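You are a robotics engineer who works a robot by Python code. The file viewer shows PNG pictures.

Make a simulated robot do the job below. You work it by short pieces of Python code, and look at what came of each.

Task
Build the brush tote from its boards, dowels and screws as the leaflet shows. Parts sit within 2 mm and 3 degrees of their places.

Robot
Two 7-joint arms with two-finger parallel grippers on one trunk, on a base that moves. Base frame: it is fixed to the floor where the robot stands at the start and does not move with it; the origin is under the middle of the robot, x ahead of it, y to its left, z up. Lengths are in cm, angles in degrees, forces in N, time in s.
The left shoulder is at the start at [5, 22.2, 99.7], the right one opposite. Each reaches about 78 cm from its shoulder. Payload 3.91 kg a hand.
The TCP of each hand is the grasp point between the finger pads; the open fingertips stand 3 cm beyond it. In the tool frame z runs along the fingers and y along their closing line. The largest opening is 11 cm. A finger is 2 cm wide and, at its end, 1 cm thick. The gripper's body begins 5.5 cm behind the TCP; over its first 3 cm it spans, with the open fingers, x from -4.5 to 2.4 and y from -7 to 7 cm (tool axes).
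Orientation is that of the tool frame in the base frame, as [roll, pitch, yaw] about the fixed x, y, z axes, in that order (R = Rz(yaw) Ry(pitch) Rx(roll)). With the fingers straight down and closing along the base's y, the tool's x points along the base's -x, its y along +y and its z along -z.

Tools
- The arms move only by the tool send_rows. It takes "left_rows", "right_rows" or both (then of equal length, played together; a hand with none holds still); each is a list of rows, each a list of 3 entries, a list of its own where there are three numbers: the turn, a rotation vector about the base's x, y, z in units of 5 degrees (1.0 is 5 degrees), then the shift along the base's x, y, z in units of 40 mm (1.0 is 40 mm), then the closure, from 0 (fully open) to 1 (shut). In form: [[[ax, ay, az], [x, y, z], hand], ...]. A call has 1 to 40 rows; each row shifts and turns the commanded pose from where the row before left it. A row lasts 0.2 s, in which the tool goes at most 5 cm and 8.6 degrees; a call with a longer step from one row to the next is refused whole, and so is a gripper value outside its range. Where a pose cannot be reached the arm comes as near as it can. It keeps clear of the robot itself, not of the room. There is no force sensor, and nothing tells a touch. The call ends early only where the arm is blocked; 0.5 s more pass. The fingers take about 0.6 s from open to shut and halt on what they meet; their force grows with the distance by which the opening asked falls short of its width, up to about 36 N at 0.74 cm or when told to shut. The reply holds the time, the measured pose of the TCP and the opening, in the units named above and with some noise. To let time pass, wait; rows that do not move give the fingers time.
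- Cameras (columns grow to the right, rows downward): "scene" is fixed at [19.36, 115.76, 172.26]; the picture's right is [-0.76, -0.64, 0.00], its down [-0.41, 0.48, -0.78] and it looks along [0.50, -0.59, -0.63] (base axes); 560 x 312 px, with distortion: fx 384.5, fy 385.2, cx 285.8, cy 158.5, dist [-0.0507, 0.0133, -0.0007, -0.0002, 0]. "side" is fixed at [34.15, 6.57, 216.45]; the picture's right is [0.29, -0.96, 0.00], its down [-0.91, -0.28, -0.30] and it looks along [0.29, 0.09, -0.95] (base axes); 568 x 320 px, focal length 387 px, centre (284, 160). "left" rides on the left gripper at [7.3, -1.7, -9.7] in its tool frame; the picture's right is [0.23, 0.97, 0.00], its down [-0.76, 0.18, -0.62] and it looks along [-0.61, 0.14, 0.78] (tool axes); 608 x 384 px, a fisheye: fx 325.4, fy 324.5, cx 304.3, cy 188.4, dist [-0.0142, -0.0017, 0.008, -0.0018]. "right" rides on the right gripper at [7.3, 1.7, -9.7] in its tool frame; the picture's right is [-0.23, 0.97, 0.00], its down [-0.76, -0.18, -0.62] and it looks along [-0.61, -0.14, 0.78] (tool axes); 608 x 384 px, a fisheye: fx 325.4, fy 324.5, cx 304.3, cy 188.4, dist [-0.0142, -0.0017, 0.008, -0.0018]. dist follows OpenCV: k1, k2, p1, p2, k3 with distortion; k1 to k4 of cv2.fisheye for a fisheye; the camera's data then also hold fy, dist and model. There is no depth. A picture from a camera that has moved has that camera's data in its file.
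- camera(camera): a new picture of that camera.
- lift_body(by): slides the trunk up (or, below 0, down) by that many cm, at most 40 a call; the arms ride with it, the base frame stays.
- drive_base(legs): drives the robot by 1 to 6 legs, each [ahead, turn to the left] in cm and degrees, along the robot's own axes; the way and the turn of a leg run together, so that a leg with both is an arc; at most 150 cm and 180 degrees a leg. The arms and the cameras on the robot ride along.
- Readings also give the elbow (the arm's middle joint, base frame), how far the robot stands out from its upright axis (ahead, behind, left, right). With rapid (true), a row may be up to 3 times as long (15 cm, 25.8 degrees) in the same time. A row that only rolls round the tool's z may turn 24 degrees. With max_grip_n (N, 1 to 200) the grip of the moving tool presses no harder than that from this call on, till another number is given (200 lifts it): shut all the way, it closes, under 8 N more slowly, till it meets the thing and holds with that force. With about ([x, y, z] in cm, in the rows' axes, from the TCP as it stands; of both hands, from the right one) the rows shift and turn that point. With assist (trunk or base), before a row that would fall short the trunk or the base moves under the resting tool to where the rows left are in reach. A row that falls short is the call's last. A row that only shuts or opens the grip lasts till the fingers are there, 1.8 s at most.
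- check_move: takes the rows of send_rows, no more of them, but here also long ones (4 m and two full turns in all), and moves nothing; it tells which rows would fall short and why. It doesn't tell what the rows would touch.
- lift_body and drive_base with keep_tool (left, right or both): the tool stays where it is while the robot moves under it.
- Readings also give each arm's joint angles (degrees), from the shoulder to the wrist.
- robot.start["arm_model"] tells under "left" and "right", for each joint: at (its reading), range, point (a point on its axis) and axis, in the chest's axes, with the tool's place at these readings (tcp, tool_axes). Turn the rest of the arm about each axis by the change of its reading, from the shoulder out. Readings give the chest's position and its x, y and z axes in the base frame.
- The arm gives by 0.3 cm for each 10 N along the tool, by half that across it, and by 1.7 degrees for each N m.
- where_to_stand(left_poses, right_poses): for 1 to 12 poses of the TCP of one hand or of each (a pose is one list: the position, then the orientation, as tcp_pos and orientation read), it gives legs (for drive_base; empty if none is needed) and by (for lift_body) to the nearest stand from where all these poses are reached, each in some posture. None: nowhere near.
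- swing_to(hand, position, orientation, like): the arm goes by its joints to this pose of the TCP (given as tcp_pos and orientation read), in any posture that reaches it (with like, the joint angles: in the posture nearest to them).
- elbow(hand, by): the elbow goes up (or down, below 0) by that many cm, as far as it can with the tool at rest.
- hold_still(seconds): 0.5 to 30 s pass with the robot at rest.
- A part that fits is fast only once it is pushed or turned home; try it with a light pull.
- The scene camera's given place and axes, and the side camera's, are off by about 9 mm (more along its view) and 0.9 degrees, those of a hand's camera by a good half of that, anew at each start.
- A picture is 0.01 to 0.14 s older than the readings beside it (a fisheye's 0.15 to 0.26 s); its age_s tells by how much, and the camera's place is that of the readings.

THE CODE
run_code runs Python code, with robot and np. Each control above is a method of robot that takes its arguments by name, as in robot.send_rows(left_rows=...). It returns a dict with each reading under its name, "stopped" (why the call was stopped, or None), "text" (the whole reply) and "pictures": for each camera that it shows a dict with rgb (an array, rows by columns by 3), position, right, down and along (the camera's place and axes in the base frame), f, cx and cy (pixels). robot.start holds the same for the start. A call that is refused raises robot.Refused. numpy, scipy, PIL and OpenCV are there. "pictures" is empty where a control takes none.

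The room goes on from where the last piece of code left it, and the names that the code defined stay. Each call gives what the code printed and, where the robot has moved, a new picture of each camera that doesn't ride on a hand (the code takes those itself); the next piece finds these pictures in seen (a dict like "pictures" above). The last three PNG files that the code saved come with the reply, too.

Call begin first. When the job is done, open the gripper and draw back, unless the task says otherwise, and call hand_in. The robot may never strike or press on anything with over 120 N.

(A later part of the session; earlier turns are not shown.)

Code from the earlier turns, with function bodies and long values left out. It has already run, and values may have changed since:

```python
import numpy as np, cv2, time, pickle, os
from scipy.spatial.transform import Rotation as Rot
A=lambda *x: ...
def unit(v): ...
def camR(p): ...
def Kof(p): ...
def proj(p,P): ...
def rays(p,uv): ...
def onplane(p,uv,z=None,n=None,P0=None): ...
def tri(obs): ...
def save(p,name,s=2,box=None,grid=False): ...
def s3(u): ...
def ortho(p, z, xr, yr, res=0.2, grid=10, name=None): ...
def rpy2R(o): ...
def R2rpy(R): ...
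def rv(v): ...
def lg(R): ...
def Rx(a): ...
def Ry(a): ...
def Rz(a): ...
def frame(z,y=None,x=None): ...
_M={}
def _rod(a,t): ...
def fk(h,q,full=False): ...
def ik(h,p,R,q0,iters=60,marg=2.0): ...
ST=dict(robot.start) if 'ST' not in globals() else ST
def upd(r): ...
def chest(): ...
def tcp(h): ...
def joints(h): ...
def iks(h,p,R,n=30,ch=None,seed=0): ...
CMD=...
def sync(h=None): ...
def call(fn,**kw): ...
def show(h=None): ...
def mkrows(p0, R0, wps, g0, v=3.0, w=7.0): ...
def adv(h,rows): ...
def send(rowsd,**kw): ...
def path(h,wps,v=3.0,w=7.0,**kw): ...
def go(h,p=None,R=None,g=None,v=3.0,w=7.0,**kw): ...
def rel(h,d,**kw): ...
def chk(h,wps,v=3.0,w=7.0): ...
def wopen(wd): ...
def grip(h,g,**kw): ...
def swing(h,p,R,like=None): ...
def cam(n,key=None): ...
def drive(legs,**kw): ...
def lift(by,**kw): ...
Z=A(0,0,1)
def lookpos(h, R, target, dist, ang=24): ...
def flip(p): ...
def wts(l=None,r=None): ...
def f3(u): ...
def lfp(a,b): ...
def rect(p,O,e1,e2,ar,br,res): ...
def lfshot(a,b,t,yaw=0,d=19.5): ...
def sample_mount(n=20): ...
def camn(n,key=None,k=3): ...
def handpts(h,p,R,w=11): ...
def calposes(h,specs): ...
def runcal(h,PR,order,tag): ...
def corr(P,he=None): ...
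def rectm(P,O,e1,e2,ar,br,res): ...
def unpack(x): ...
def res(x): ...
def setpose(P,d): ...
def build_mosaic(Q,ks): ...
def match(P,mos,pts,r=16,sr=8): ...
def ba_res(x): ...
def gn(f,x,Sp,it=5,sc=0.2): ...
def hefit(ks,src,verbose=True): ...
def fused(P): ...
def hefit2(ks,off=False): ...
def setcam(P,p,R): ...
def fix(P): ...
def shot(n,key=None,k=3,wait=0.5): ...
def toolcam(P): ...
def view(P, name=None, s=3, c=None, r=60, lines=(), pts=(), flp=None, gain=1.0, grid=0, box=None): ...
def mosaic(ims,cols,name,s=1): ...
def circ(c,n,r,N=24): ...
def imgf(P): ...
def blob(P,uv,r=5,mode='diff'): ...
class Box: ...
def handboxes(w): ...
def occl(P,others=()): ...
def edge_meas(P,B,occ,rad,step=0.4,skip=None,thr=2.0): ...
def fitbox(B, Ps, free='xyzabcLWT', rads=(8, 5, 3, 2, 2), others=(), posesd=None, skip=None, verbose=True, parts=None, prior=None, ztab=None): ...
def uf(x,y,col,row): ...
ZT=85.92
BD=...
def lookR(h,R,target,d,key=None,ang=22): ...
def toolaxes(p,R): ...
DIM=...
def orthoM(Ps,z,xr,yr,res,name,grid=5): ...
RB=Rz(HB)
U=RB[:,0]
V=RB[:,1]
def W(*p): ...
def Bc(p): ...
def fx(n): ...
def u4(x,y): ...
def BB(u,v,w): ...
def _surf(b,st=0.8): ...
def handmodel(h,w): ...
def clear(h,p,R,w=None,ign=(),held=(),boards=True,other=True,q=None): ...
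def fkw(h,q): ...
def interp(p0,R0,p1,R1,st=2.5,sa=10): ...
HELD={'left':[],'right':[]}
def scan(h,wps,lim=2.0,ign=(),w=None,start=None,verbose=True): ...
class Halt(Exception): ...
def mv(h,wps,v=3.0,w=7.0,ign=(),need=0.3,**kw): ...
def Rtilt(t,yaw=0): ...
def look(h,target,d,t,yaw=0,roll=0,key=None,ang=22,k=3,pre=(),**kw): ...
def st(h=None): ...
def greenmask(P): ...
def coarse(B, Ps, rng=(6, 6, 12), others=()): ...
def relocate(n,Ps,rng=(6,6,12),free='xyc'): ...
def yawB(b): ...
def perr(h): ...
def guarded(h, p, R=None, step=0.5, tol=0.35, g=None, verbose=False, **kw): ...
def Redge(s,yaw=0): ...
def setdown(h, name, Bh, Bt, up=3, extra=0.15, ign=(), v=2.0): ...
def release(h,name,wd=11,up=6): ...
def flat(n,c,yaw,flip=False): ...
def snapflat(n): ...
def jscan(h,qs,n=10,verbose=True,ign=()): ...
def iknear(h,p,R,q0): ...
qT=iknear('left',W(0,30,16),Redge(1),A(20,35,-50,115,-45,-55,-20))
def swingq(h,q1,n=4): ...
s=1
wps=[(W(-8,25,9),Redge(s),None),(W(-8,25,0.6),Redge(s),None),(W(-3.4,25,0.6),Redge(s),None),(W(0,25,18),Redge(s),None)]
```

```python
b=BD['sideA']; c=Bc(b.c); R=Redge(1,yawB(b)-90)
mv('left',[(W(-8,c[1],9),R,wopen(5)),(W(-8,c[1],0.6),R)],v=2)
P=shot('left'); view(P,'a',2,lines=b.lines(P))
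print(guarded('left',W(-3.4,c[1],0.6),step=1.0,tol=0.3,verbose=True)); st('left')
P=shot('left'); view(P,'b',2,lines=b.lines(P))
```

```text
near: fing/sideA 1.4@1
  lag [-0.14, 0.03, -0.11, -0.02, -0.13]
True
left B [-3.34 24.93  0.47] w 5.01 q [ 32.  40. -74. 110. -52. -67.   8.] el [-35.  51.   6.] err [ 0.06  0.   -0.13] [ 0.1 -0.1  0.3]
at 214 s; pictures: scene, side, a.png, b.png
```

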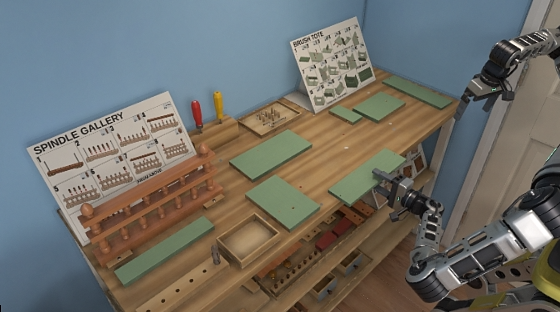

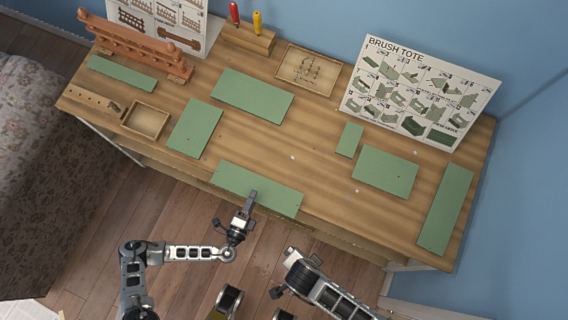

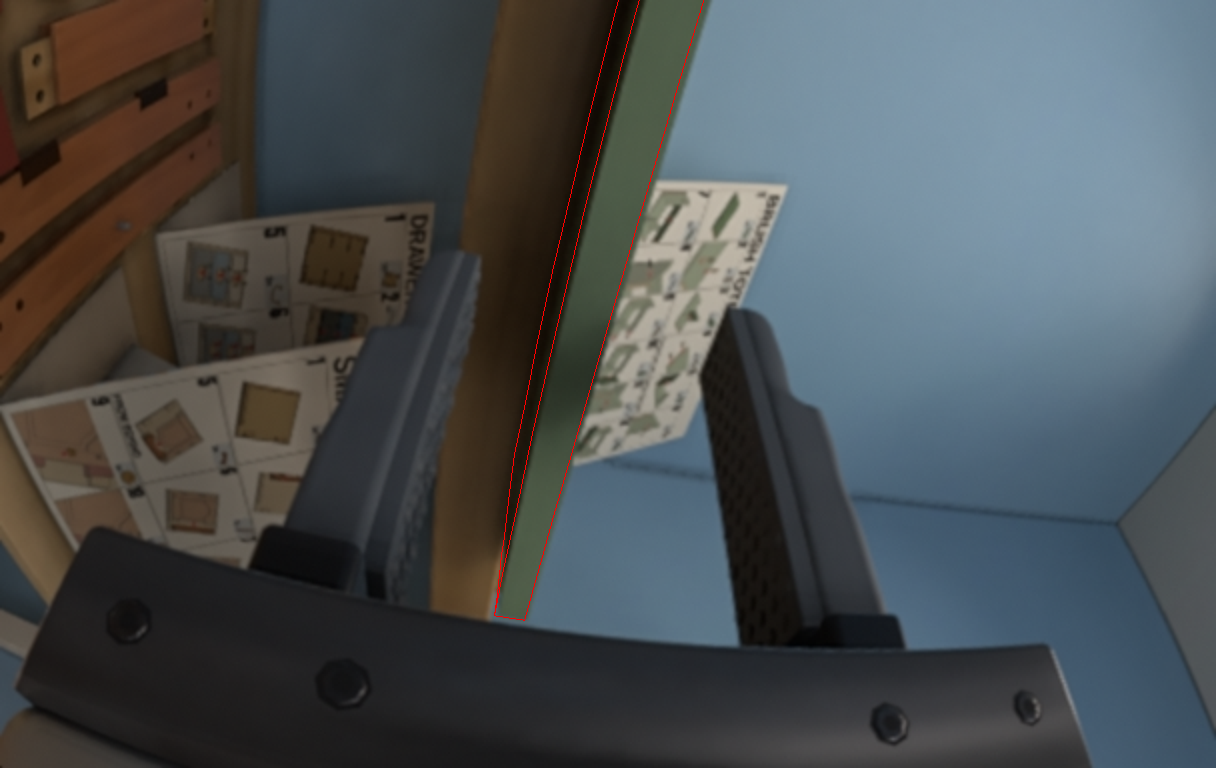

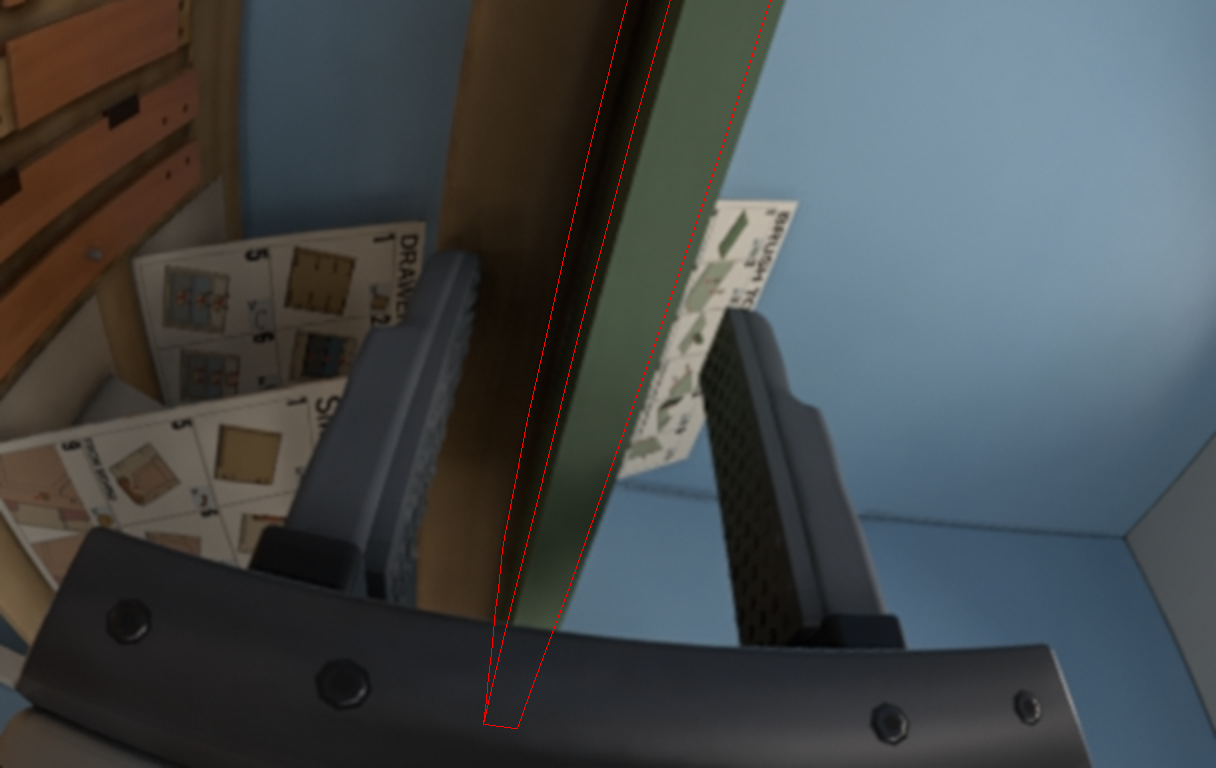

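```python
def edgeflip(h,n,sg,hgt=18,ut=None):
    grip(h,1.0); print('w',ST[h+'_grip_width'])
    p,R=CMD[h]; Bh=BD[n].inv(p,R); Bh.c[1]=0; HELD[h]=[(n,Bh)]; print(Bh)
    mv(h,[(p+A(0,0,2),None,None,1.0),(p+A(0,0,hgt)+U*3,None)],need=-0.1)
    P=shot(h); st(h)
    ax=R[:,2]; mv(h,[(None,rv(ax*90*sg)@R),(None,rv(ax*180*sg)@R)],w=6); st(h)
    return p,Bh
p,Bh=edgeflip('left','sideA',1)
P=shot('left'); view(P,'a',2,lines=Bh.tf(*P['tool']).lines(P))
P=fx('scene'); view(P,'b',6,c=CMD['left'][0],r=(110,70),lines=Bh.tf(*tcp('left')).lines(P))
```

```text
w 1.13
Box(c=[0.03 0.   4.23], rv=[-90.  -0.  -0.], d=[31.   9.   1.2])
  near: fing/table 1.2@0, held:sideA/table 2.0@0
left B [-0.38 25.07 18.56] w 1.13 q [ 52.  42. -63. 125. -20. -74. -15.] el [-29.  52.  12.] err [ 0.02  0.15 -0.04] [-0.  -0.2  0.2]
left B [-0.33 25.04 18.62] w 1.13 q [  97.   43. -113.  125.   -9.  -82. -162.] el [-25.  52.  28.] err [0.07 0.11 0.02] [-0.3  0.  -0.1]
at 225 s; pictures: scene, side, a.png, b.png
```

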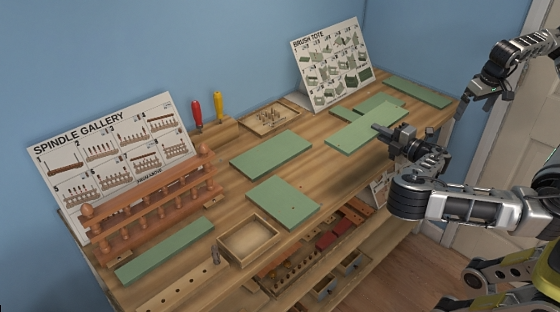

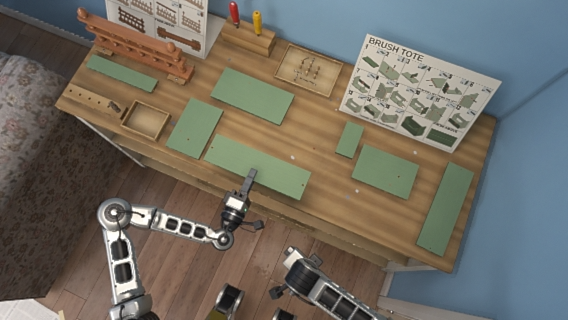

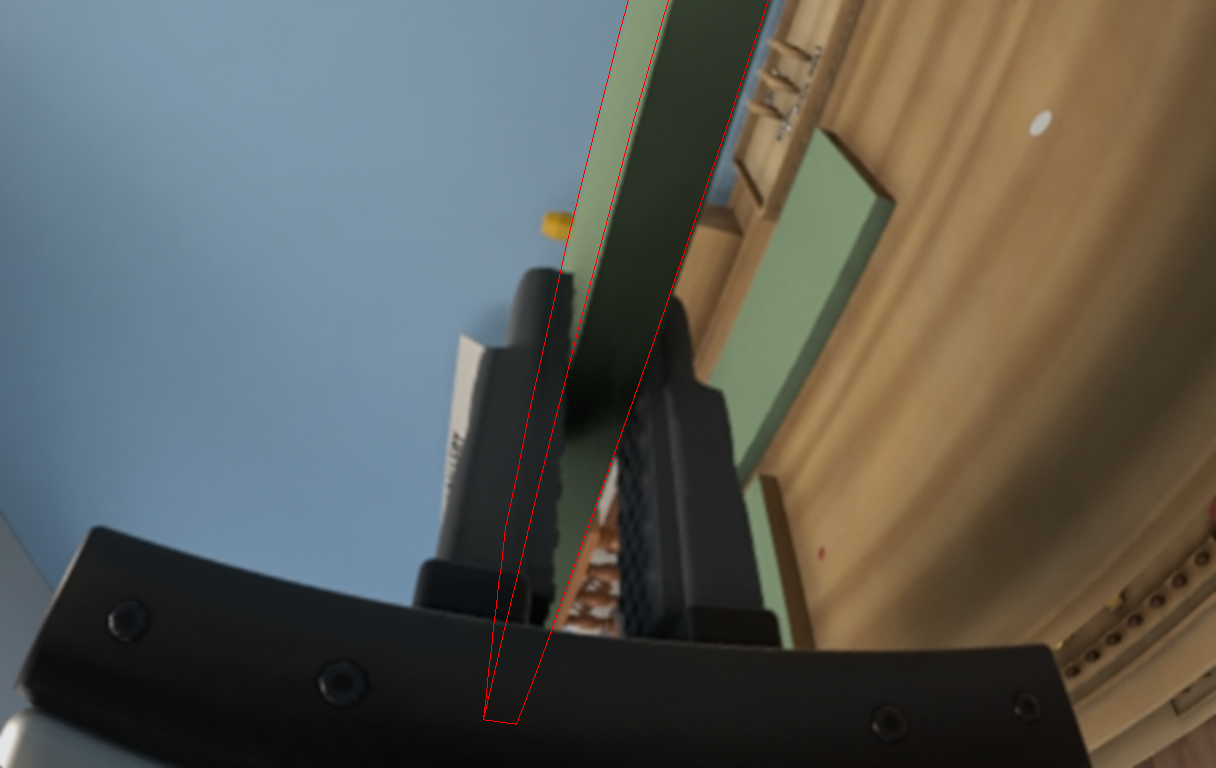

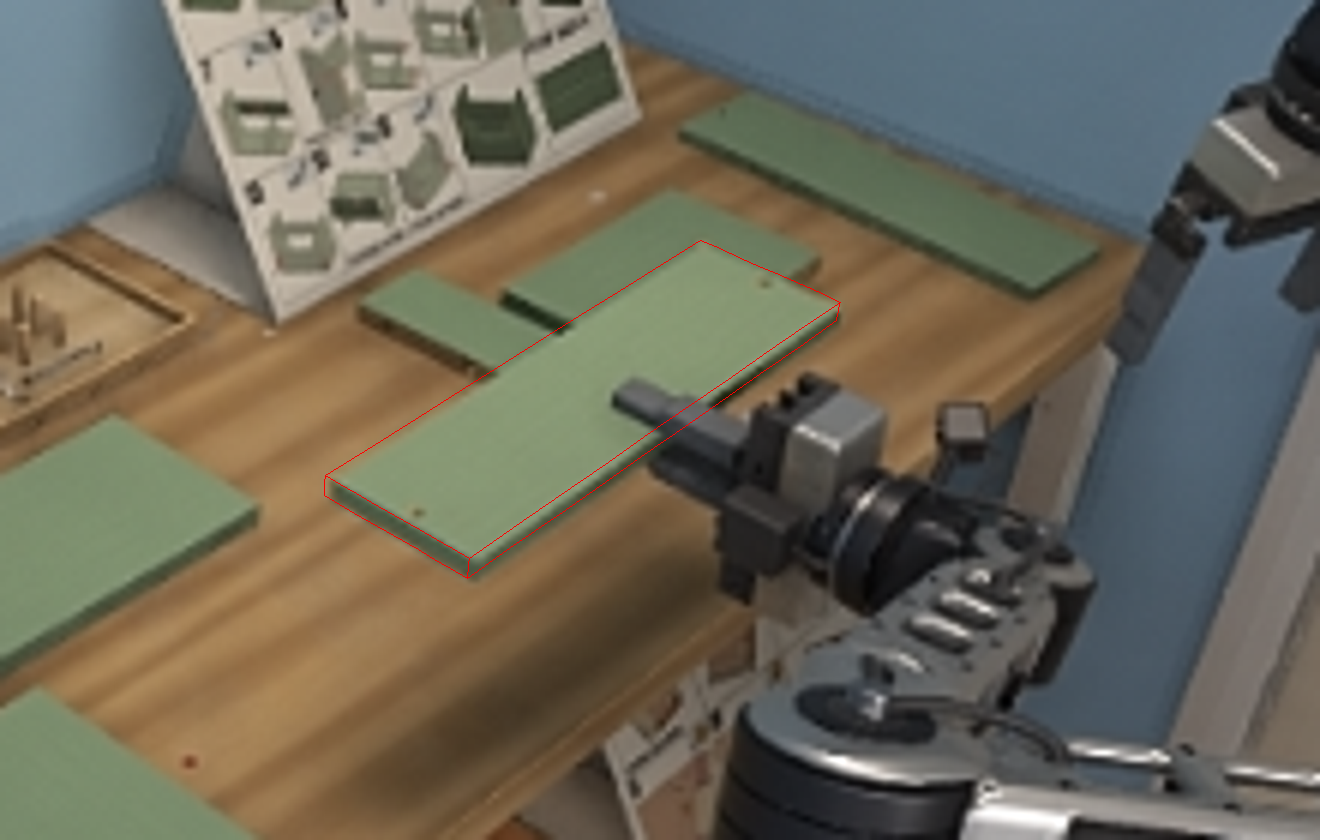

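```python
def edgelay(h,n,v_,ut=-3.25):
    R=CMD[h][1]; Bh=HELD[h][0][1]; t=Bh.d[2]/2
    mv(h,[(W(ut,v_,t+3),R),(W(ut,v_,t+0.6),R,None,1.0)],v=2,need=-0.1)
    guarded(h,W(ut,v_,t+0.05),step=0.3,tol=0.2,verbose=True); st(h)
    release(h,n,5); snapflat(n)
edgelay('left','sideA',25)
mv('left',[(W(-9,25,0.6),None)],v=1.5)
P=shot('left'); relocate('sideA',[fx('side'),fx('scene')],(1,1,2))
st()
```

```text
near: fing/table 0.3@1, held:sideA/table 0.6@1
  lag [-0.11, 0.02]
left B [-3.24 25.06  0.63] w 1.13 q [  75.   34. -126.  110.  -32.  -90. -145.] el [-24.  48.  18.] err [ 0.01  0.06 -0.02] [ 0.  -0.2 -0.1]
  near: fing/sideA 1.9@0
sideA B [ 1.05 25.06  0.6 ] yaw -90.12 moved [0.05 0.07 0.  ] 0.33
left B [-8.92 25.19  0.59] w 4.97 q [  69.   37. -126.  119.  -39.  -98. -150.] el [-25.  50.  16.] err [ 0.08  0.19 -0.01] [ 0.  -0.2  0. ]
right B [-17.09   0.16  24.  ] w 11.0 q [125.  34. -94. 114. -68.  94. -82.] el [-27. -27.  40.] err [-0.18  0.07 -0.11] [0. 0. 0.]
at 232 s; pictures: scene, side
```

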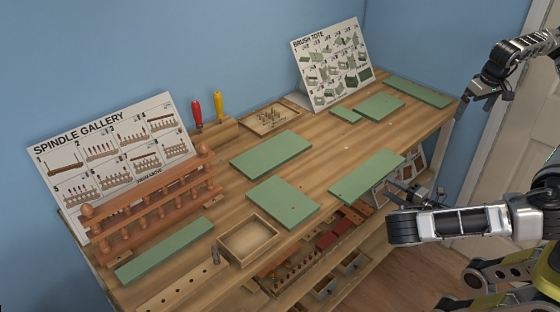

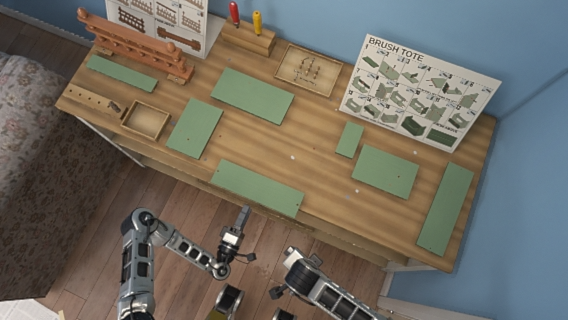

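```python
lib11=r'''
def Rh(t,yaw=0,roll=0): return Rtilt(t,yaw)@Rz(roll)
def Redge(s,yaw=0): return frame(Rz(yaw)@U,y=Z*s)
def jscan(h,qs,n=10,verbose=False,ign=()):
    q0=joints(h); dmin=(99,None)
    for q1 in qs:
        for s in np.linspace(0,1,n+1)[1:]:
            q=q0+(A(q1)-q0)*s; p,R,pts=fkw(h,q); c=clear(h,p,R,None,ign,HELD[h],q=q); k=min(c,key=c.get) if c else None; d=c[k] if c else 99
            if d<dmin[0]: dmin=(round(d,1),k)
            if verbose: print('  ',Bc(p).round(0),(R[:,2]@RB).round(1),'el',Bc(pts[3]).round(0),k,round(d,1))
        q0=A(q1)
    return dmin
def iknear(h,p,R,q0):
    c,C=chest(); q,ep,er=ik(h,C.T@(A(p)-c),C.T@R,A(q0),iters=100)
    if ep>0.1 or er>0.3: print('ik miss',ep,er)
    return q
def swingq(h,q1,n=4,need=5,ign=()):
    d=jscan(h,[q1],ign=ign)
    if d[0]<need: raise Halt('swing clearance %s'%(d,))
    q0=joints(h)
    for s in np.linspace(0,1,n+1)[1:]:
        q=q0+(A(q1)-q0)*s; p,R,pts=fkw(h,q)
        try: swing(h,p,R,like=q)
        except robot.Refused as e: print(s,'refused',e)
    print(' swung',d,joints(h).round(0),'asked',A(q1).round(0))
def sols(h,p,R,n=30,ch=None,k=8):
    L=[x for x in iks(h,p,R,n,ch) if x[1][1]<95]
    for m,q,e in L[:k]: print('  ',int(m),q.round(0),Bc(e).round(0))
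    return L
'''
open('lib11.py','w').write(lib11); exec(lib11)
mv('left',[(W(-9,32,10),None),(W(-2,42,20),None)])
L=sols('left',W(-3,48,22),Rh(30,0,180))
```

```text
22 [  80.   67.  -53.  100. -104.   93.   28.] [-35.  60.  25.]
   22 [ 119.   71. -102.  100.   87.  -78. -150.] [-37.  61.  31.]
   21 [  88.   69.  -62.  100.   78.  -89. -151.] [-36.  60.  26.]
   15 [  68.   62.  -35.  100. -111.  100.   26.] [-33.  59.  22.]
   9 [  62.   57.  -24.  100. -116.  106.   23.] [-32.  57.  19.]
   8 [  61.   55.  -23.  100.   62. -107. -157.] [-32.  57.  19.]
   7 [ 142.  -16.  131.  100. -109.  -54.  110.] [-29.  26.  48.]
   6 [149.  -9. 140. 100.  60.  45. -65.] [-31.  30.  50.]
at 235 s; pictures: scene, side
```

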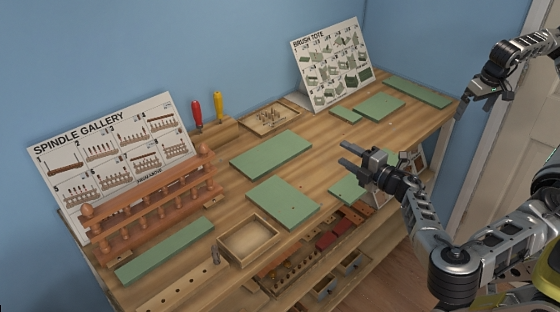

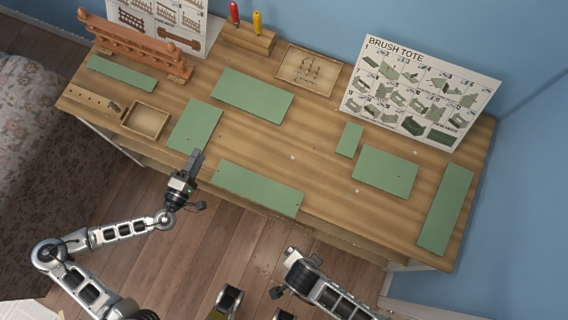

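```python
mv('left',[(W(-2,46,22),Rh(70,0,0)),(W(-8,50,20),Rh(20,0,0))]); st('left')
mv('right',[(W(-12,0,18),Rh(0,-60))])
drive([[22,0]]); st(); print(Bc(chest()[0]))
def toppick(h,n,yaw,off=0,z=3.2,wd=11):
    b=BD[n]; Rg=Rh(0,yaw); pg=b.pt((off,0,0)); pg[2]=ZT+z
    mv(h,[(pg+A(0,0,9),Rg,wopen(wd)),(pg+A(0,0,3),Rg,None,2)],v=3)
    P=shot(h); b0=b; b=relocate(n,[P,fx('side')],(1.5,1.5,3))
    if np.linalg.norm(b.c-b0.c)>0.5: raise Halt('moved')
    if not guarded(h,pg,step=0.75): raise Halt('contact')
    grip(h,1.0); print('w',ST[h+'_grip_width'])
    Bh=b.inv(*CMD[h]); Bh.c[1]=0; Bh.R=Rot.from_matrix(np.round(Bh.R)).as_matrix(); HELD[h]=[(n,Bh)]; print(Bh)
    rel(h,(0,0,3),v=1); return Bh
Bh=toppick('right','sideA',yawB(BD['sideA']))
Bt=flat('sideA',(8,-12),yawB(BD['sideA']),BD['sideA'].R[2,2]<0)
setdown('right','sideA',Bh,Bt); release('right','sideA'); snapflat('sideA'); rel('right',(0,0,12),v=2)
P=shot('right'); relocate('sideA',[P,fx('side')],(1,1,2))
```

```text
Traceback (most recent call last):
  File "code58", line 2, in <module>
    mv('left',[(W(-2,46,22),Rh(70,0,0)),(W(-8,50,20),Rh(20,0,0))]); st('left')
    ~~^^^^^^^^^^^^^^^^^^^^^^^^^^^^^^^^^^^^^^^^^^^^^^^^^^^^^^^^^^^^
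Halt: left hand would fall short: row 1, 2 (row 1: joint 3, 7 at its end (1 is at the shoulder); short by 3.9 cm and 78.0 degrees; another posture of the arm reaches the last pose; with assist the robot looks for a place from which the rows are in reach)
at 235 s; pictures: scene, side
```

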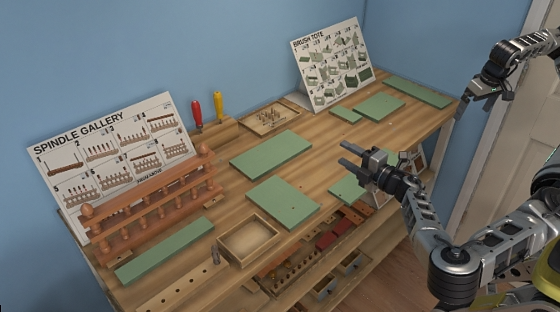

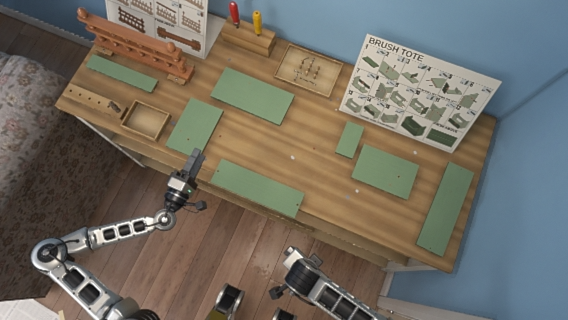

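```python
lib12=r'''
def bestq(h,p,R,sg6=None,q7=None,n=14):
    c,C=chest(); pl=C.T@(A(p)-c); Rl=C.T@R; q0=joints(h); m=_M[h]; out=[]; sg6=np.sign(q0[5]) if sg6 is None else sg6
    seeds=[q0]+[np.r_[s,q5,sg6*70,q7_] for s in(q0[:4],[110,45,-100,90],[50,45,-60,100]) for q5 in(-80,0,80) for q7_ in(-110,0,110)]
    for s in seeds:
        q,ep,er=ik(h,pl,Rl,A(s),iters=40)
        if ep<0.1 and er<0.3 and q[1]<92 and (sg6==0 or np.sign(q[5])==sg6):
            mg=np.min(np.minimum(q-m['rng'][:,0],m['rng'][:,1]-q)); el=C@fk(h,q,True)[2][3]+c
            cost=np.abs(q-q0)@A(.3,.3,.3,0,.15,.1,.05)+3*max(0,20-mg)+3*max(0,ZT+14-el[2])*(Bc(el)[0]>-12)+(0 if q7 is None else abs(q[6]-q7))
            out.append((cost,q))
    if not out: raise Halt('no ik')
    return min(out,key=lambda t:t[0])[1]
def jmove(h,p,R,sg6=None,q7=None,g=None,need=4,ign=(),v=3.0,w=7.0,q=None):
    q=bestq(h,p,R,sg6,q7) if q is None else q; q0=joints(h); n=int(max(2,np.ceil(np.abs(q-q0).max()/25)))
    wps=[fkw(h,q0+(q-q0)*s)[:2]+(g,) for s in np.linspace(0,1,n+1)[1:-1]]+[(A(p),R,g)]
    t=chk(h,wps)
    if 'every row' in t:
        d=scan(h,wps,ign=ign)
        if d<need: raise Halt('clearance %.1f'%d)
        path(h,wps,v,w)
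    else:
        print('  rows fail, swinging:',t[:110]); swingq(h,q,max(2,n//2),need,ign); mv(h,[(p,R,g)],ign=ign)
'''
open('lib12.py','w').write(lib12); exec(lib12)
jmove('left',W(-8,50,20),Rh(20,0,0)); st('left')
mv('right',[(W(-12,0,18),Rh(0,-60))])
drive([[22,0]]); st(); print(Bc(chest()[0]))
def toppick(h,n,yaw,off=0,z=3.2,wd=11):
    b=BD[n]; Rg=Rh(0,yaw); pg=b.pt((off,0,0)); pg[2]=ZT+z
    mv(h,[(pg+A(0,0,9),Rg,wopen(wd)),(pg+A(0,0,3),Rg,None,2)],v=3)
    P=shot(h); b0=b; b=relocate(n,[P,fx('side')],(1.5,1.5,3))
    if np.linalg.norm(b.c-b0.c)>0.5: raise Halt('moved')
    if not guarded(h,pg,step=0.75): raise Halt('contact')
    grip(h,1.0); print('w',ST[h+'_grip_width'])
    Bh=b.inv(*CMD[h]); Bh.c[1]=0; Bh.R=Rot.from_matrix(np.round(Bh.R)).as_matrix(); HELD[h]=[(n,Bh)]; print(Bh)
    rel(h,(0,0,3),v=1); return Bh
Bh=toppick('right','sideA',yawB(BD['sideA']))
Bt=flat('sideA',(8,-12),yawB(BD['sideA']),BD['sideA'].R[2,2]<0)
setdown('right','sideA',Bh,Bt); release('right','sideA'); snapflat('sideA'); rel('right',(0,0,12),v=2)
P=shot('right'); relocate('sideA',[P,fx('side')],(1,1,2))
```

```text
left B [-7.93 50.3  19.87] w 4.97 q [104.  76. -83. 103.  89. -91.  27.] el [-39.  61.  28.] err [ 0.07  0.3  -0.13] [-0.2  0.2  0.2]
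base [25.72, 14.04, -6.4] [47.9, 29.3, 56.7, 42.8]
left B [14.31 49.94 19.84] w 4.97 q [107.  76. -87. 103.  89. -90.  27.] el [-17.  61.  29.] err [0. 0. 0.] [0. 0. 0.]
right B [10.01 -0.21 17.82] w 11.0 q [ 117.   32. -103.  103.  -67.   87.  -53.] el [ -3. -26.  38.] err [0. 0. 0.] [0. 0. 0.]
[-31.    10.76  26.02]
sideA B [ 1.06 24.98  0.6 ] yaw -89.91 moved [ 0.01 -0.08  0.  ] 0.21
w 8.99
Box(c=[-0.08  0.    2.6 ], rv=[  0.   0. 180.], d=[31.   9.   1.2])
  near: held:sideA/table 0.6@1, fing/table 0.9@1
  lag [-0.15, -0.22, 0.05]
right B [  8.01 -11.91   3.33] w 8.99 q [ 112.   51. -124.  116.  -85.   69.  -31.] el [ -8. -34.  32.] err [0.01 0.01 0.28] [ 0.  -0.2 -0.1]
sideA B [  8.07 -12.25   0.6 ] yaw -90.21 moved [-0.05 -0.34  0.  ] -0.06
at 263 s; pictures: scene, side
```

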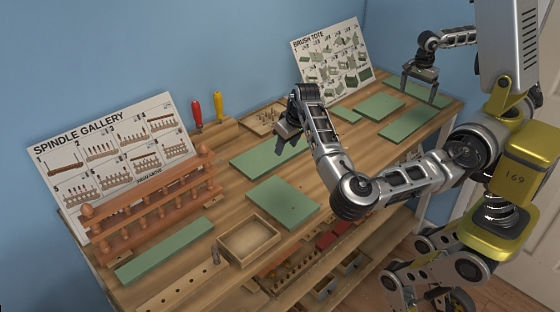

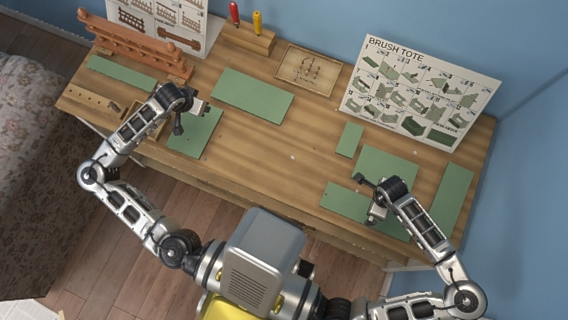

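```python
mv('right',[(W(10,-4,22),Rh(10,-30))])
def pressdrag(h,n,R,lp=(0,0),wd=9,press=0.3):
    b=BD[n]; tip=min([A(sx,sy*wd/2,2.9) for sx in(-1,1) for sy in(-1,1)],key=lambda q:(R@q)[2]); tip=A(tip[0] if abs(R[2,0])>0.05 else 0,0,2.9)
    c=b.c+U*lp[0]+V*lp[1]; c[2]=ZT+b.d[2]; p=c-R@tip
    mv(h,[(p+A(0,0,7),R,wopen(wd)),(p+A(0,0,1.5),R,None,1.5)])
    P=shot(h); b2=relocate(n,[P,fx('side')],(1.5,1.5,3))
    if np.linalg.norm(b2.c-b.c)>0.6: raise Halt('moved')
    e0=perr(h); guarded(h,p-A(0,0,press+0.3),step=0.25,tol=press,verbose=True); st(h)
def drag(h,n,c,yaw,v=1.2,ign=()):
    b=BD[n]; Bt=flat(n,c,yaw,b.R[2,2]<0); dR=Bt.R@b.R.T; p,R=CMD[h]; Bh=b.inv(p,R); Bh.c=Bh.c+R.T@A(0,0,0.1); HELD[h]=[(n,Bh)]
    try: mv(h,[(Bt.c+dR@(p-b.c),dR@R)],v=v,w=3,ign=(('held:'+n,'table'),('fing','table'))+tuple(ign))
    finally: HELD[h]=[]
    BD[n]=Bt; P=shot(h); relocate(n,[P,fx('side'),fx('scene')],(3,3,5)); st(h)
pressdrag('left','bottom',Rh(20),(1,0))
drag('left','bottom',(31,37),yawB(BD['bottom']))
```

```text
near: fing/bottom 1.5@1
bottom B [31.7  40.47  0.75] yaw 88.61 moved [-0.03 -0.17  0.  ] -0.05
  contact: step 8/9 lag [-0.12, -0.05, -0.01, 0.12, 0.09, -0.03, 0.15, 0.39]
left B [32.52 40.71  4.78] w 8.97 q [ 87.  39. -92.  60.  82. -67.  24.] el [-1. 50. 25.] err [-0.17  0.07  0.58] [-0.1 -0.2  0.2]
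bottom B [31.19 37.06  0.75] yaw 88.61 moved [0.19 0.06 0.  ] -0.00
left B [31.94 37.26  4.88] w 8.92 q [ 87.  37. -92.  65.  79. -68.  31.] el [-1. 49. 25.] err [-0.04  0.09  0.68] [-0.1 -0.5  0.3]
at 275 s; pictures: scene, side
```

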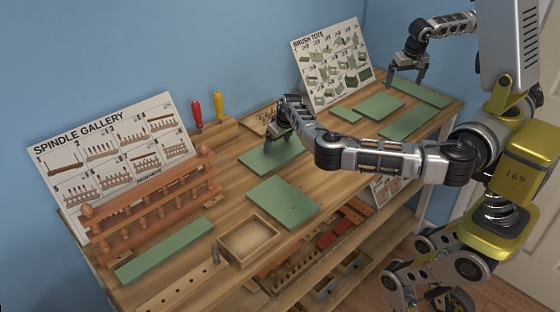

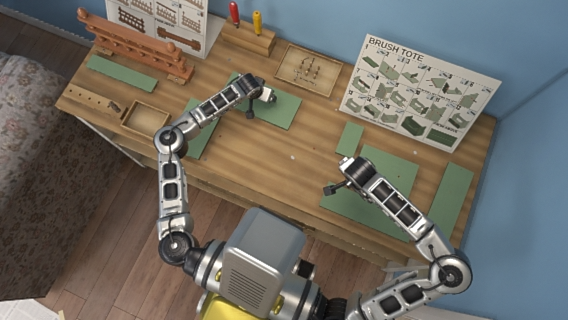

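```python
rel('left',(0,0,0.2),v=0.5)
drag('left','bottom',(29,29),90)
drag('left','bottom',(12,29),90)
drag('left','bottom',(1.5,29),90)
rel('left',(0,0,10),v=1.5); P=shot('left'); relocate('bottom',[P,fx('side'),fx('scene')],(1,1,2))
view(P,'a',2,lines=BD['bottom'].lines(P)+[[W(0,0,0),W(0,50,0)]],flp=1)
```

```text
near: held:bottom/endA 1.7@0
bottom B [28.82 29.47  0.75] yaw 87.77 moved [-0.18  0.47  0.  ] -2.23
left B [29.59 29.29  4.9 ] w 8.94 q [ 88.  32. -94.  74.  75. -70.  47.] el [ 0. 47. 25.] err [-0.2   0.16  0.5 ] [ 0.  -0.4 -0.2]
bottom B [14.06 29.88  0.75] yaw 81.29 moved [2.06 0.88 0.  ] -8.71
left B [12.89 28.87  4.84] w 8.98 q [ 91.  51. -98. 120.  66. -78.  77.] el [-6. 55. 26.] err [-0.09  0.18  0.44] [ 0.  -0.6 -0.1]
Traceback (most recent call last):
  File "code61", line 5, in <module>
    drag('left','bottom',(1.5,29),90)
    ~~~~^^^^^^^^^^^^^^^^^^^^^^^^^^^^^
  File "code60", line 12, in drag
    try: mv(h,[(Bt.c+dR@(p-b.c),dR@R)],v=v,w=3,ign=(('held:'+n,'table'),('fing','table'))+tuple(ign))
         ~~^^^^^^^^^^^^^^^^^^^^^^^^^^^^^^^^^^^^^^^^^^^^^^^^^^^^^^^^^^^^^^^^^^^^^^^^^^^^^^^^^^^^^^^^^^
Halt: left hand would fall short: row 1 (row 1: joint 4 at its end (1 is at the shoulder); short by 0.7 cm and 0.0 degrees; the last pose is in reach with the trunk moved by 5.0 cm; with assist the robot looks for a place from which the rows are in reach)
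at 281 s; pictures: scene, side
```

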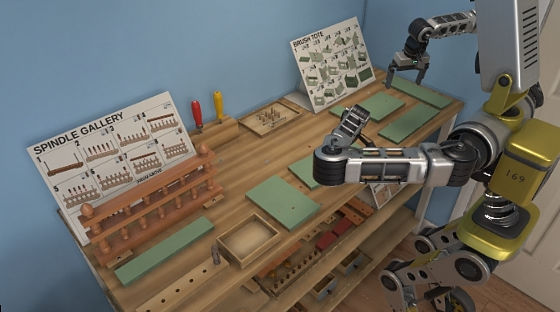

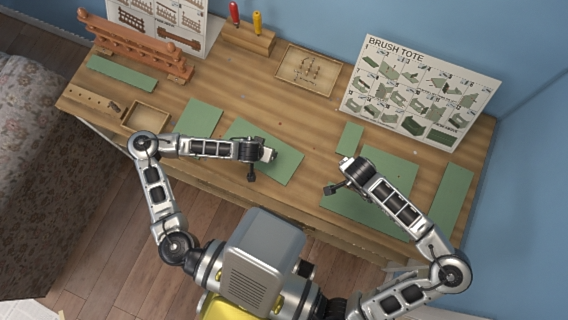

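```python
rel('left',(0,0,5),v=1.5)
P=shot('left'); b=relocate('bottom',[P,fx('side'),fx('scene')],(1,1,2))
def edgepush(h,n,side,Bt,R=None,gap=0.8,wd=10,z=3.35,off=0,ign=(),v=1.0,roll=0):
    # side: (axis,sign) of the board face that is pushed; two open fingertips push it to Bt
    def pose(b,gap):
        nrm=b.R[:,side[0]]*side[1]; Rr=frame(-Z,x=-nrm)@Rz(roll); p=b.c+nrm*(b.d[side[0]]/2+1.0+gap)+b.R[:,1-side[0]]*off; p[2]=ZT+z; return p,Rr
    b=BD[n]; p,R=pose(b,gap)
    mv(h,[(np.r_[CMD[h][0][:2],max(CMD[h][0][2],ZT+7)],None),(p+A(0,0,4),R,wopen(wd)),(p+A(0,0,2),R,None,1.5)],ign=ign)
    if not guarded(h,p,step=0.7): raise Halt('contact')
    p1,R1=pose(b,0); p2,R2=pose(Bt,0); go(h,p1,R1,v=0.6)
    HELD[h]=[(n,b.inv(p1,R1).tf(A(0,0,-0.1),np.eye(3)))]
    try: mv(h,[(p2,R2)],v=v,w=2,ign=(('held:'+n,'table'),('fing','table'))+tuple(ign))
    finally: HELD[h]=[]
    BD[n]=Bt; st(h); p3,_=pose(Bt,0.6); path(h,[(p3,None,None,0.6),(p3+A(0,0,8),None,None)],v=2)
    P=shot(h); relocate(n,[P,fx('side'),fx('scene')],(2,2,4)); return P
sidek=(1,int(np.sign(b.R[:,1]@U)))
P=edgepush('left','bottom',sidek,flat('bottom',(1.5,30),90))
view(P,'a',2,lines=BD['bottom'].lines(P)+[[W(0,0,0),W(0,50,0)]],flp=1)
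```

```text
bottom B [13.89 29.67  0.75] yaw 81.12 moved [-0.17 -0.21  0.  ] -0.16
  near: fing/bottom 1.2@2
left B [ 8.81 30.05  3.55] w 9.96 q [ 90.  52. -97. 115.  87. -84.  64.] el [-6. 55. 26.] err [-0.19  0.05  0.2 ] [ 0.3 -0.2 -0.1]
bottom B [ 1.28 29.97  0.75] yaw 90.28 moved [-0.22 -0.03  0.  ] 0.28
at 292 s; pictures: scene, side, a.png
```

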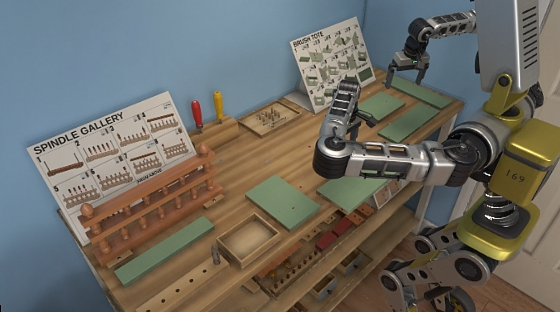

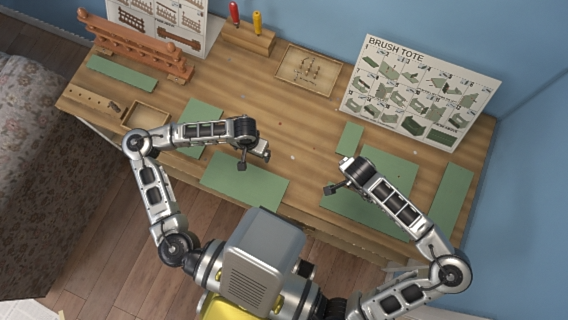

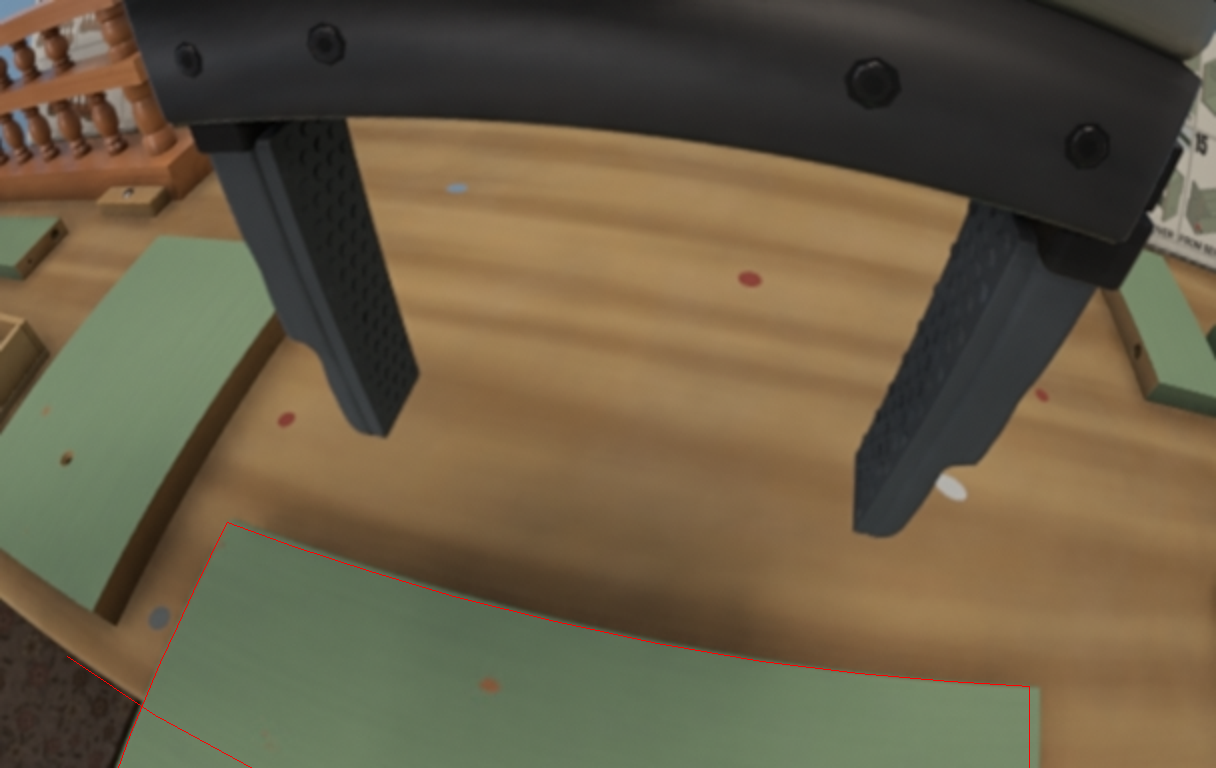

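```python
mv('left',[(W(14,36,20),Rh(20,0,0))])
drive([[-22,0]])
jmove('left',W(0,34,16),Redge(1),q7=20); st('left')
b=BD['bottom']; c=Bc(b.c); R=Redge(1,yawB(b)-90)
mv('left',[(W(-10,c[1],11),R,wopen(5)),(W(-10,c[1],0.85),R)],v=2)
P=shot('left'); relocate('bottom',[fx('side'),fx('scene')],(1,1,2))
print(guarded('left',W(-3.45,c[1],0.85),step=1.0,tol=0.3,verbose=True)); st('left')
P=shot('left'); view(P,'b',2,lines=b.lines(P))
```

```text
base [3.75, 16.18, -6.4] [46.9, 29.3, 53.5, 44.9]
left B [ 0.13 34.03 16.05] w 9.96 q [  94.   60. -117.  125.  -20.  -68.   22.] el [-31.  58.  26.] err [0.13 0.03 0.05] [-0.   0.2  0. ]
  near: fing/bottom 1.9@1
bottom B [ 1.17 29.7   0.75] yaw 89.69 moved [-0.11 -0.27  0.  ] -0.59
  lag [-0.05, -0.05, -0.1, -0.06, -0.14, 0.1, -0.15]
True
left B [-3.27 29.85  0.85] w 4.95 q [  68.   46. -118.  113.  -40.  -82.   32.] el [-28.  53.  17.] err [ 0.18 -0.12  0.  ] [ 0.1  0.1 -0.2]
at 309 s; pictures: scene, side, b.png
```

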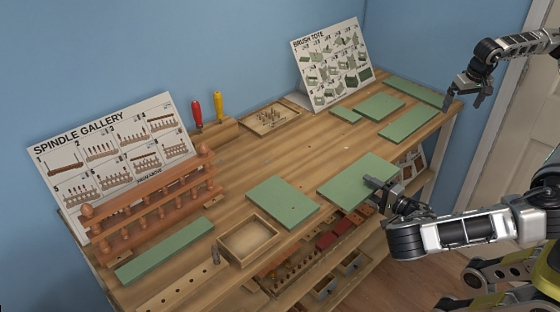

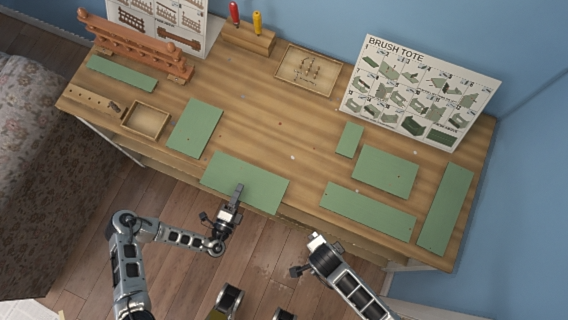

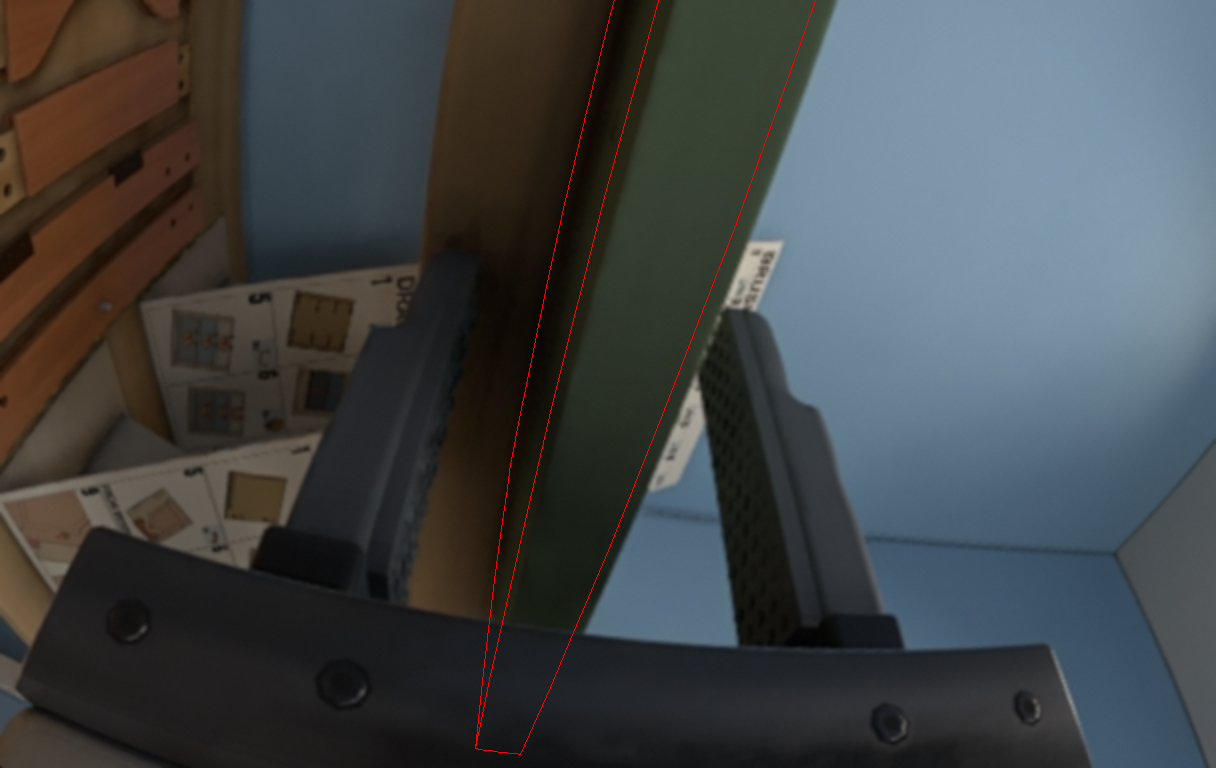

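```python
rel('left',(0,0,0.1),v=0.5)
p,Bh=edgeflip('left','bottom',1,hgt=17)
P=shot('left'); view(P,'a',2,lines=Bh.tf(*P['tool']).lines(P))
P=fx('side'); view(P,'b',6,c=CMD['left'][0],r=(110,70),lines=Bh.tf(*tcp('left')).lines(P))
```

```text
w 1.57
Box(c=[-0.29  0.    4.62], rv=[-90.    -0.47  -0.47], d=[28.  13.   1.5])
  near: fing/table 1.4@0
left B [-0.42 29.96 17.94] w 1.57 q [  89.   55. -107.  126.  -15.  -75.   14.] el [-29.  56.  26.] err [ 0.03 -0.01 -0.01] [ 0.1  0.1 -0.2]
left B [-0.26 29.92 17.99] w 1.57 q [ 108.   47. -130.  126.  -12.  -78. -150.] el [-27.  54.  32.] err [ 0.19 -0.05  0.04] [-0.2  0.2 -0. ]
at 320 s; pictures: scene, side, a.png, b.png
```

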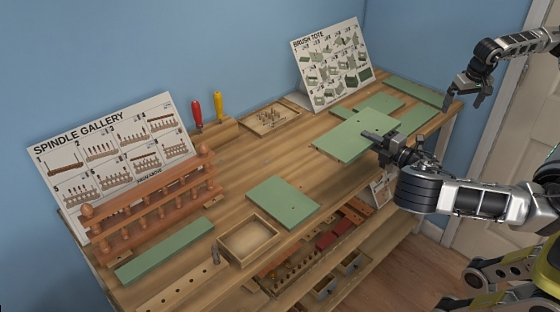

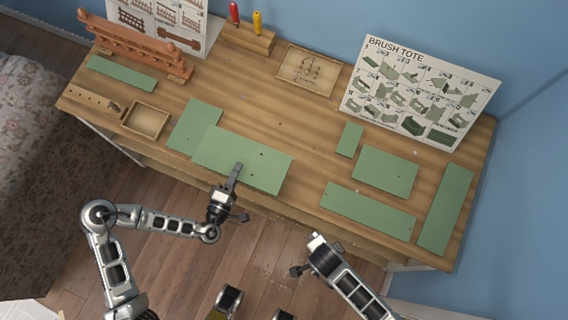

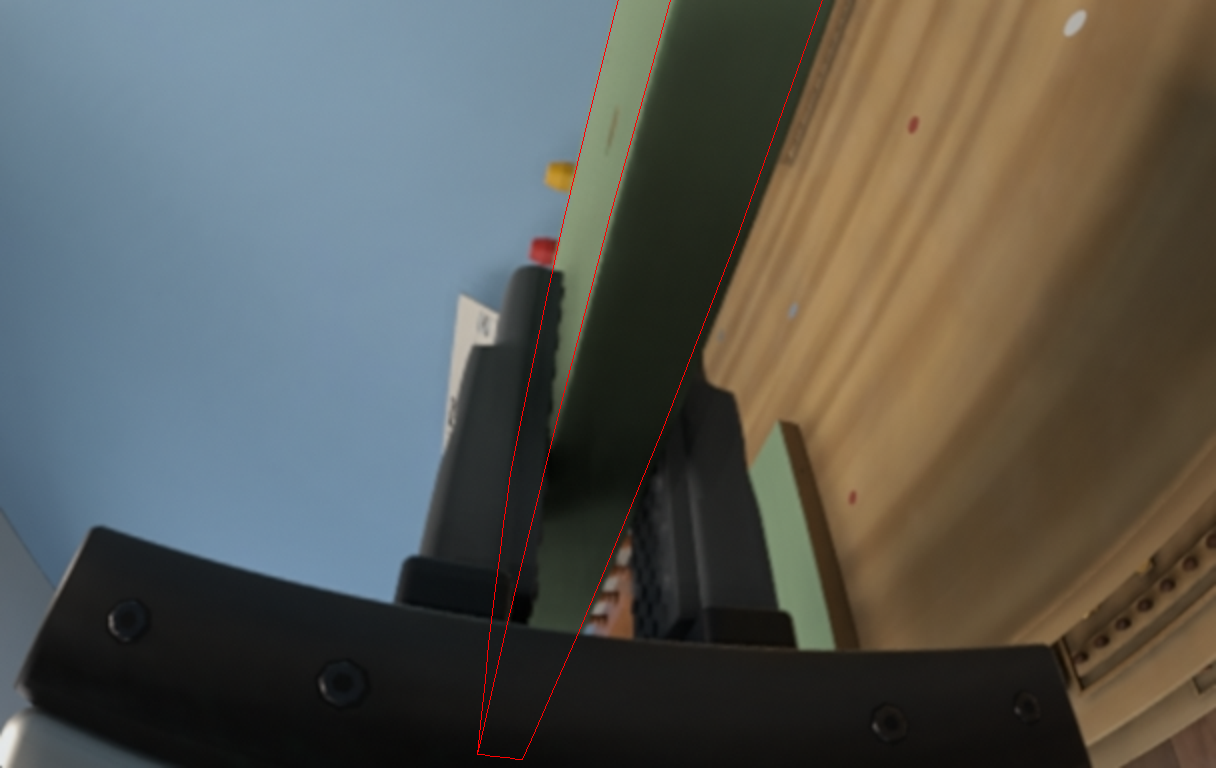

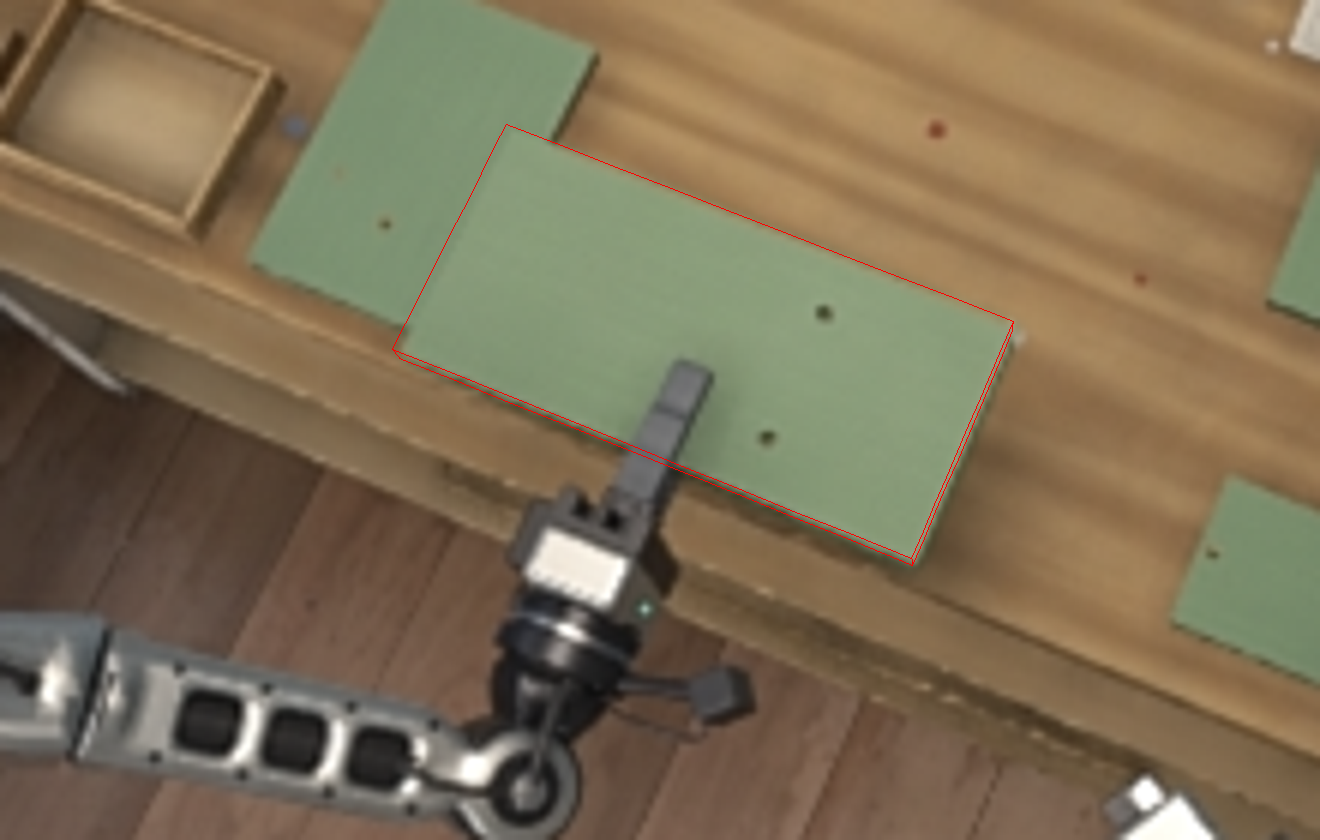

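```python
for n in('bottom','endA','endB','div','handle'):
    DIM[n]=(DIM[n][0],DIM[n][1],1.6); BD[n].d[2]=1.6; BD[n].c[2]=ZT+0.8
HELD['left'][0][1].d[2]=1.6
edgelay('left','bottom',29,-3.3)
mv('left',[(W(-10,29,0.85),None,None,1.5),(W(-9,32,11),None),(W(-2,38,18),None)])
jmove('left',W(-8,34,14),Rh(0,0,0)); st('left')
P=shot('left'); b=relocate('bottom',[P,fx('side'),fx('scene')],(1,1,2))
sidek=(1,-int(np.sign(b.R[:,1]@U)))
P=edgepush('left','bottom',sidek,flat('bottom',(13,29),yawB(b),b.R[2,2]<0),roll=180)
```

```text
near: fing/table 0.4@1, held:bottom/table 0.6@1
  lag [0.01, 0.19]
left B [-3.23 28.82  1.  ] w 1.57 q [  77.   40. -129.  112.  -34.  -88. -143.] el [-25.  51.  19.] err [ 0.07 -0.18  0.15] [-0.   0.3  0.1]
  near: fing/bottom 1.6@1
left B [-7.9  33.96 13.9 ] w 4.98 q [  88.   49.  -74.  100.   92. -105.   51.] el [-27.  54.  26.] err [ 0.1  -0.04 -0.1 ] [-0.   0.1  0. ]
bottom B [ 1.45 28.99  0.8 ] yaw -89.33 moved [-0.   -0.28  0.  ] -0.28
  near: fing/bottom 1.2@2
left B [ 5.57 28.82  3.35] w 9.94 q [ 82.  22. -80.  55.  80. -92.  33.] el [-20.  42.  22.] err [ 0.07 -0.09  0.  ] [-0.   0.1 -0.1]
bottom B [13.28 28.98  0.8 ] yaw -89.45 moved [ 0.28 -0.02  0.  ] -0.12
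at 347 s; pictures: scene, side
```

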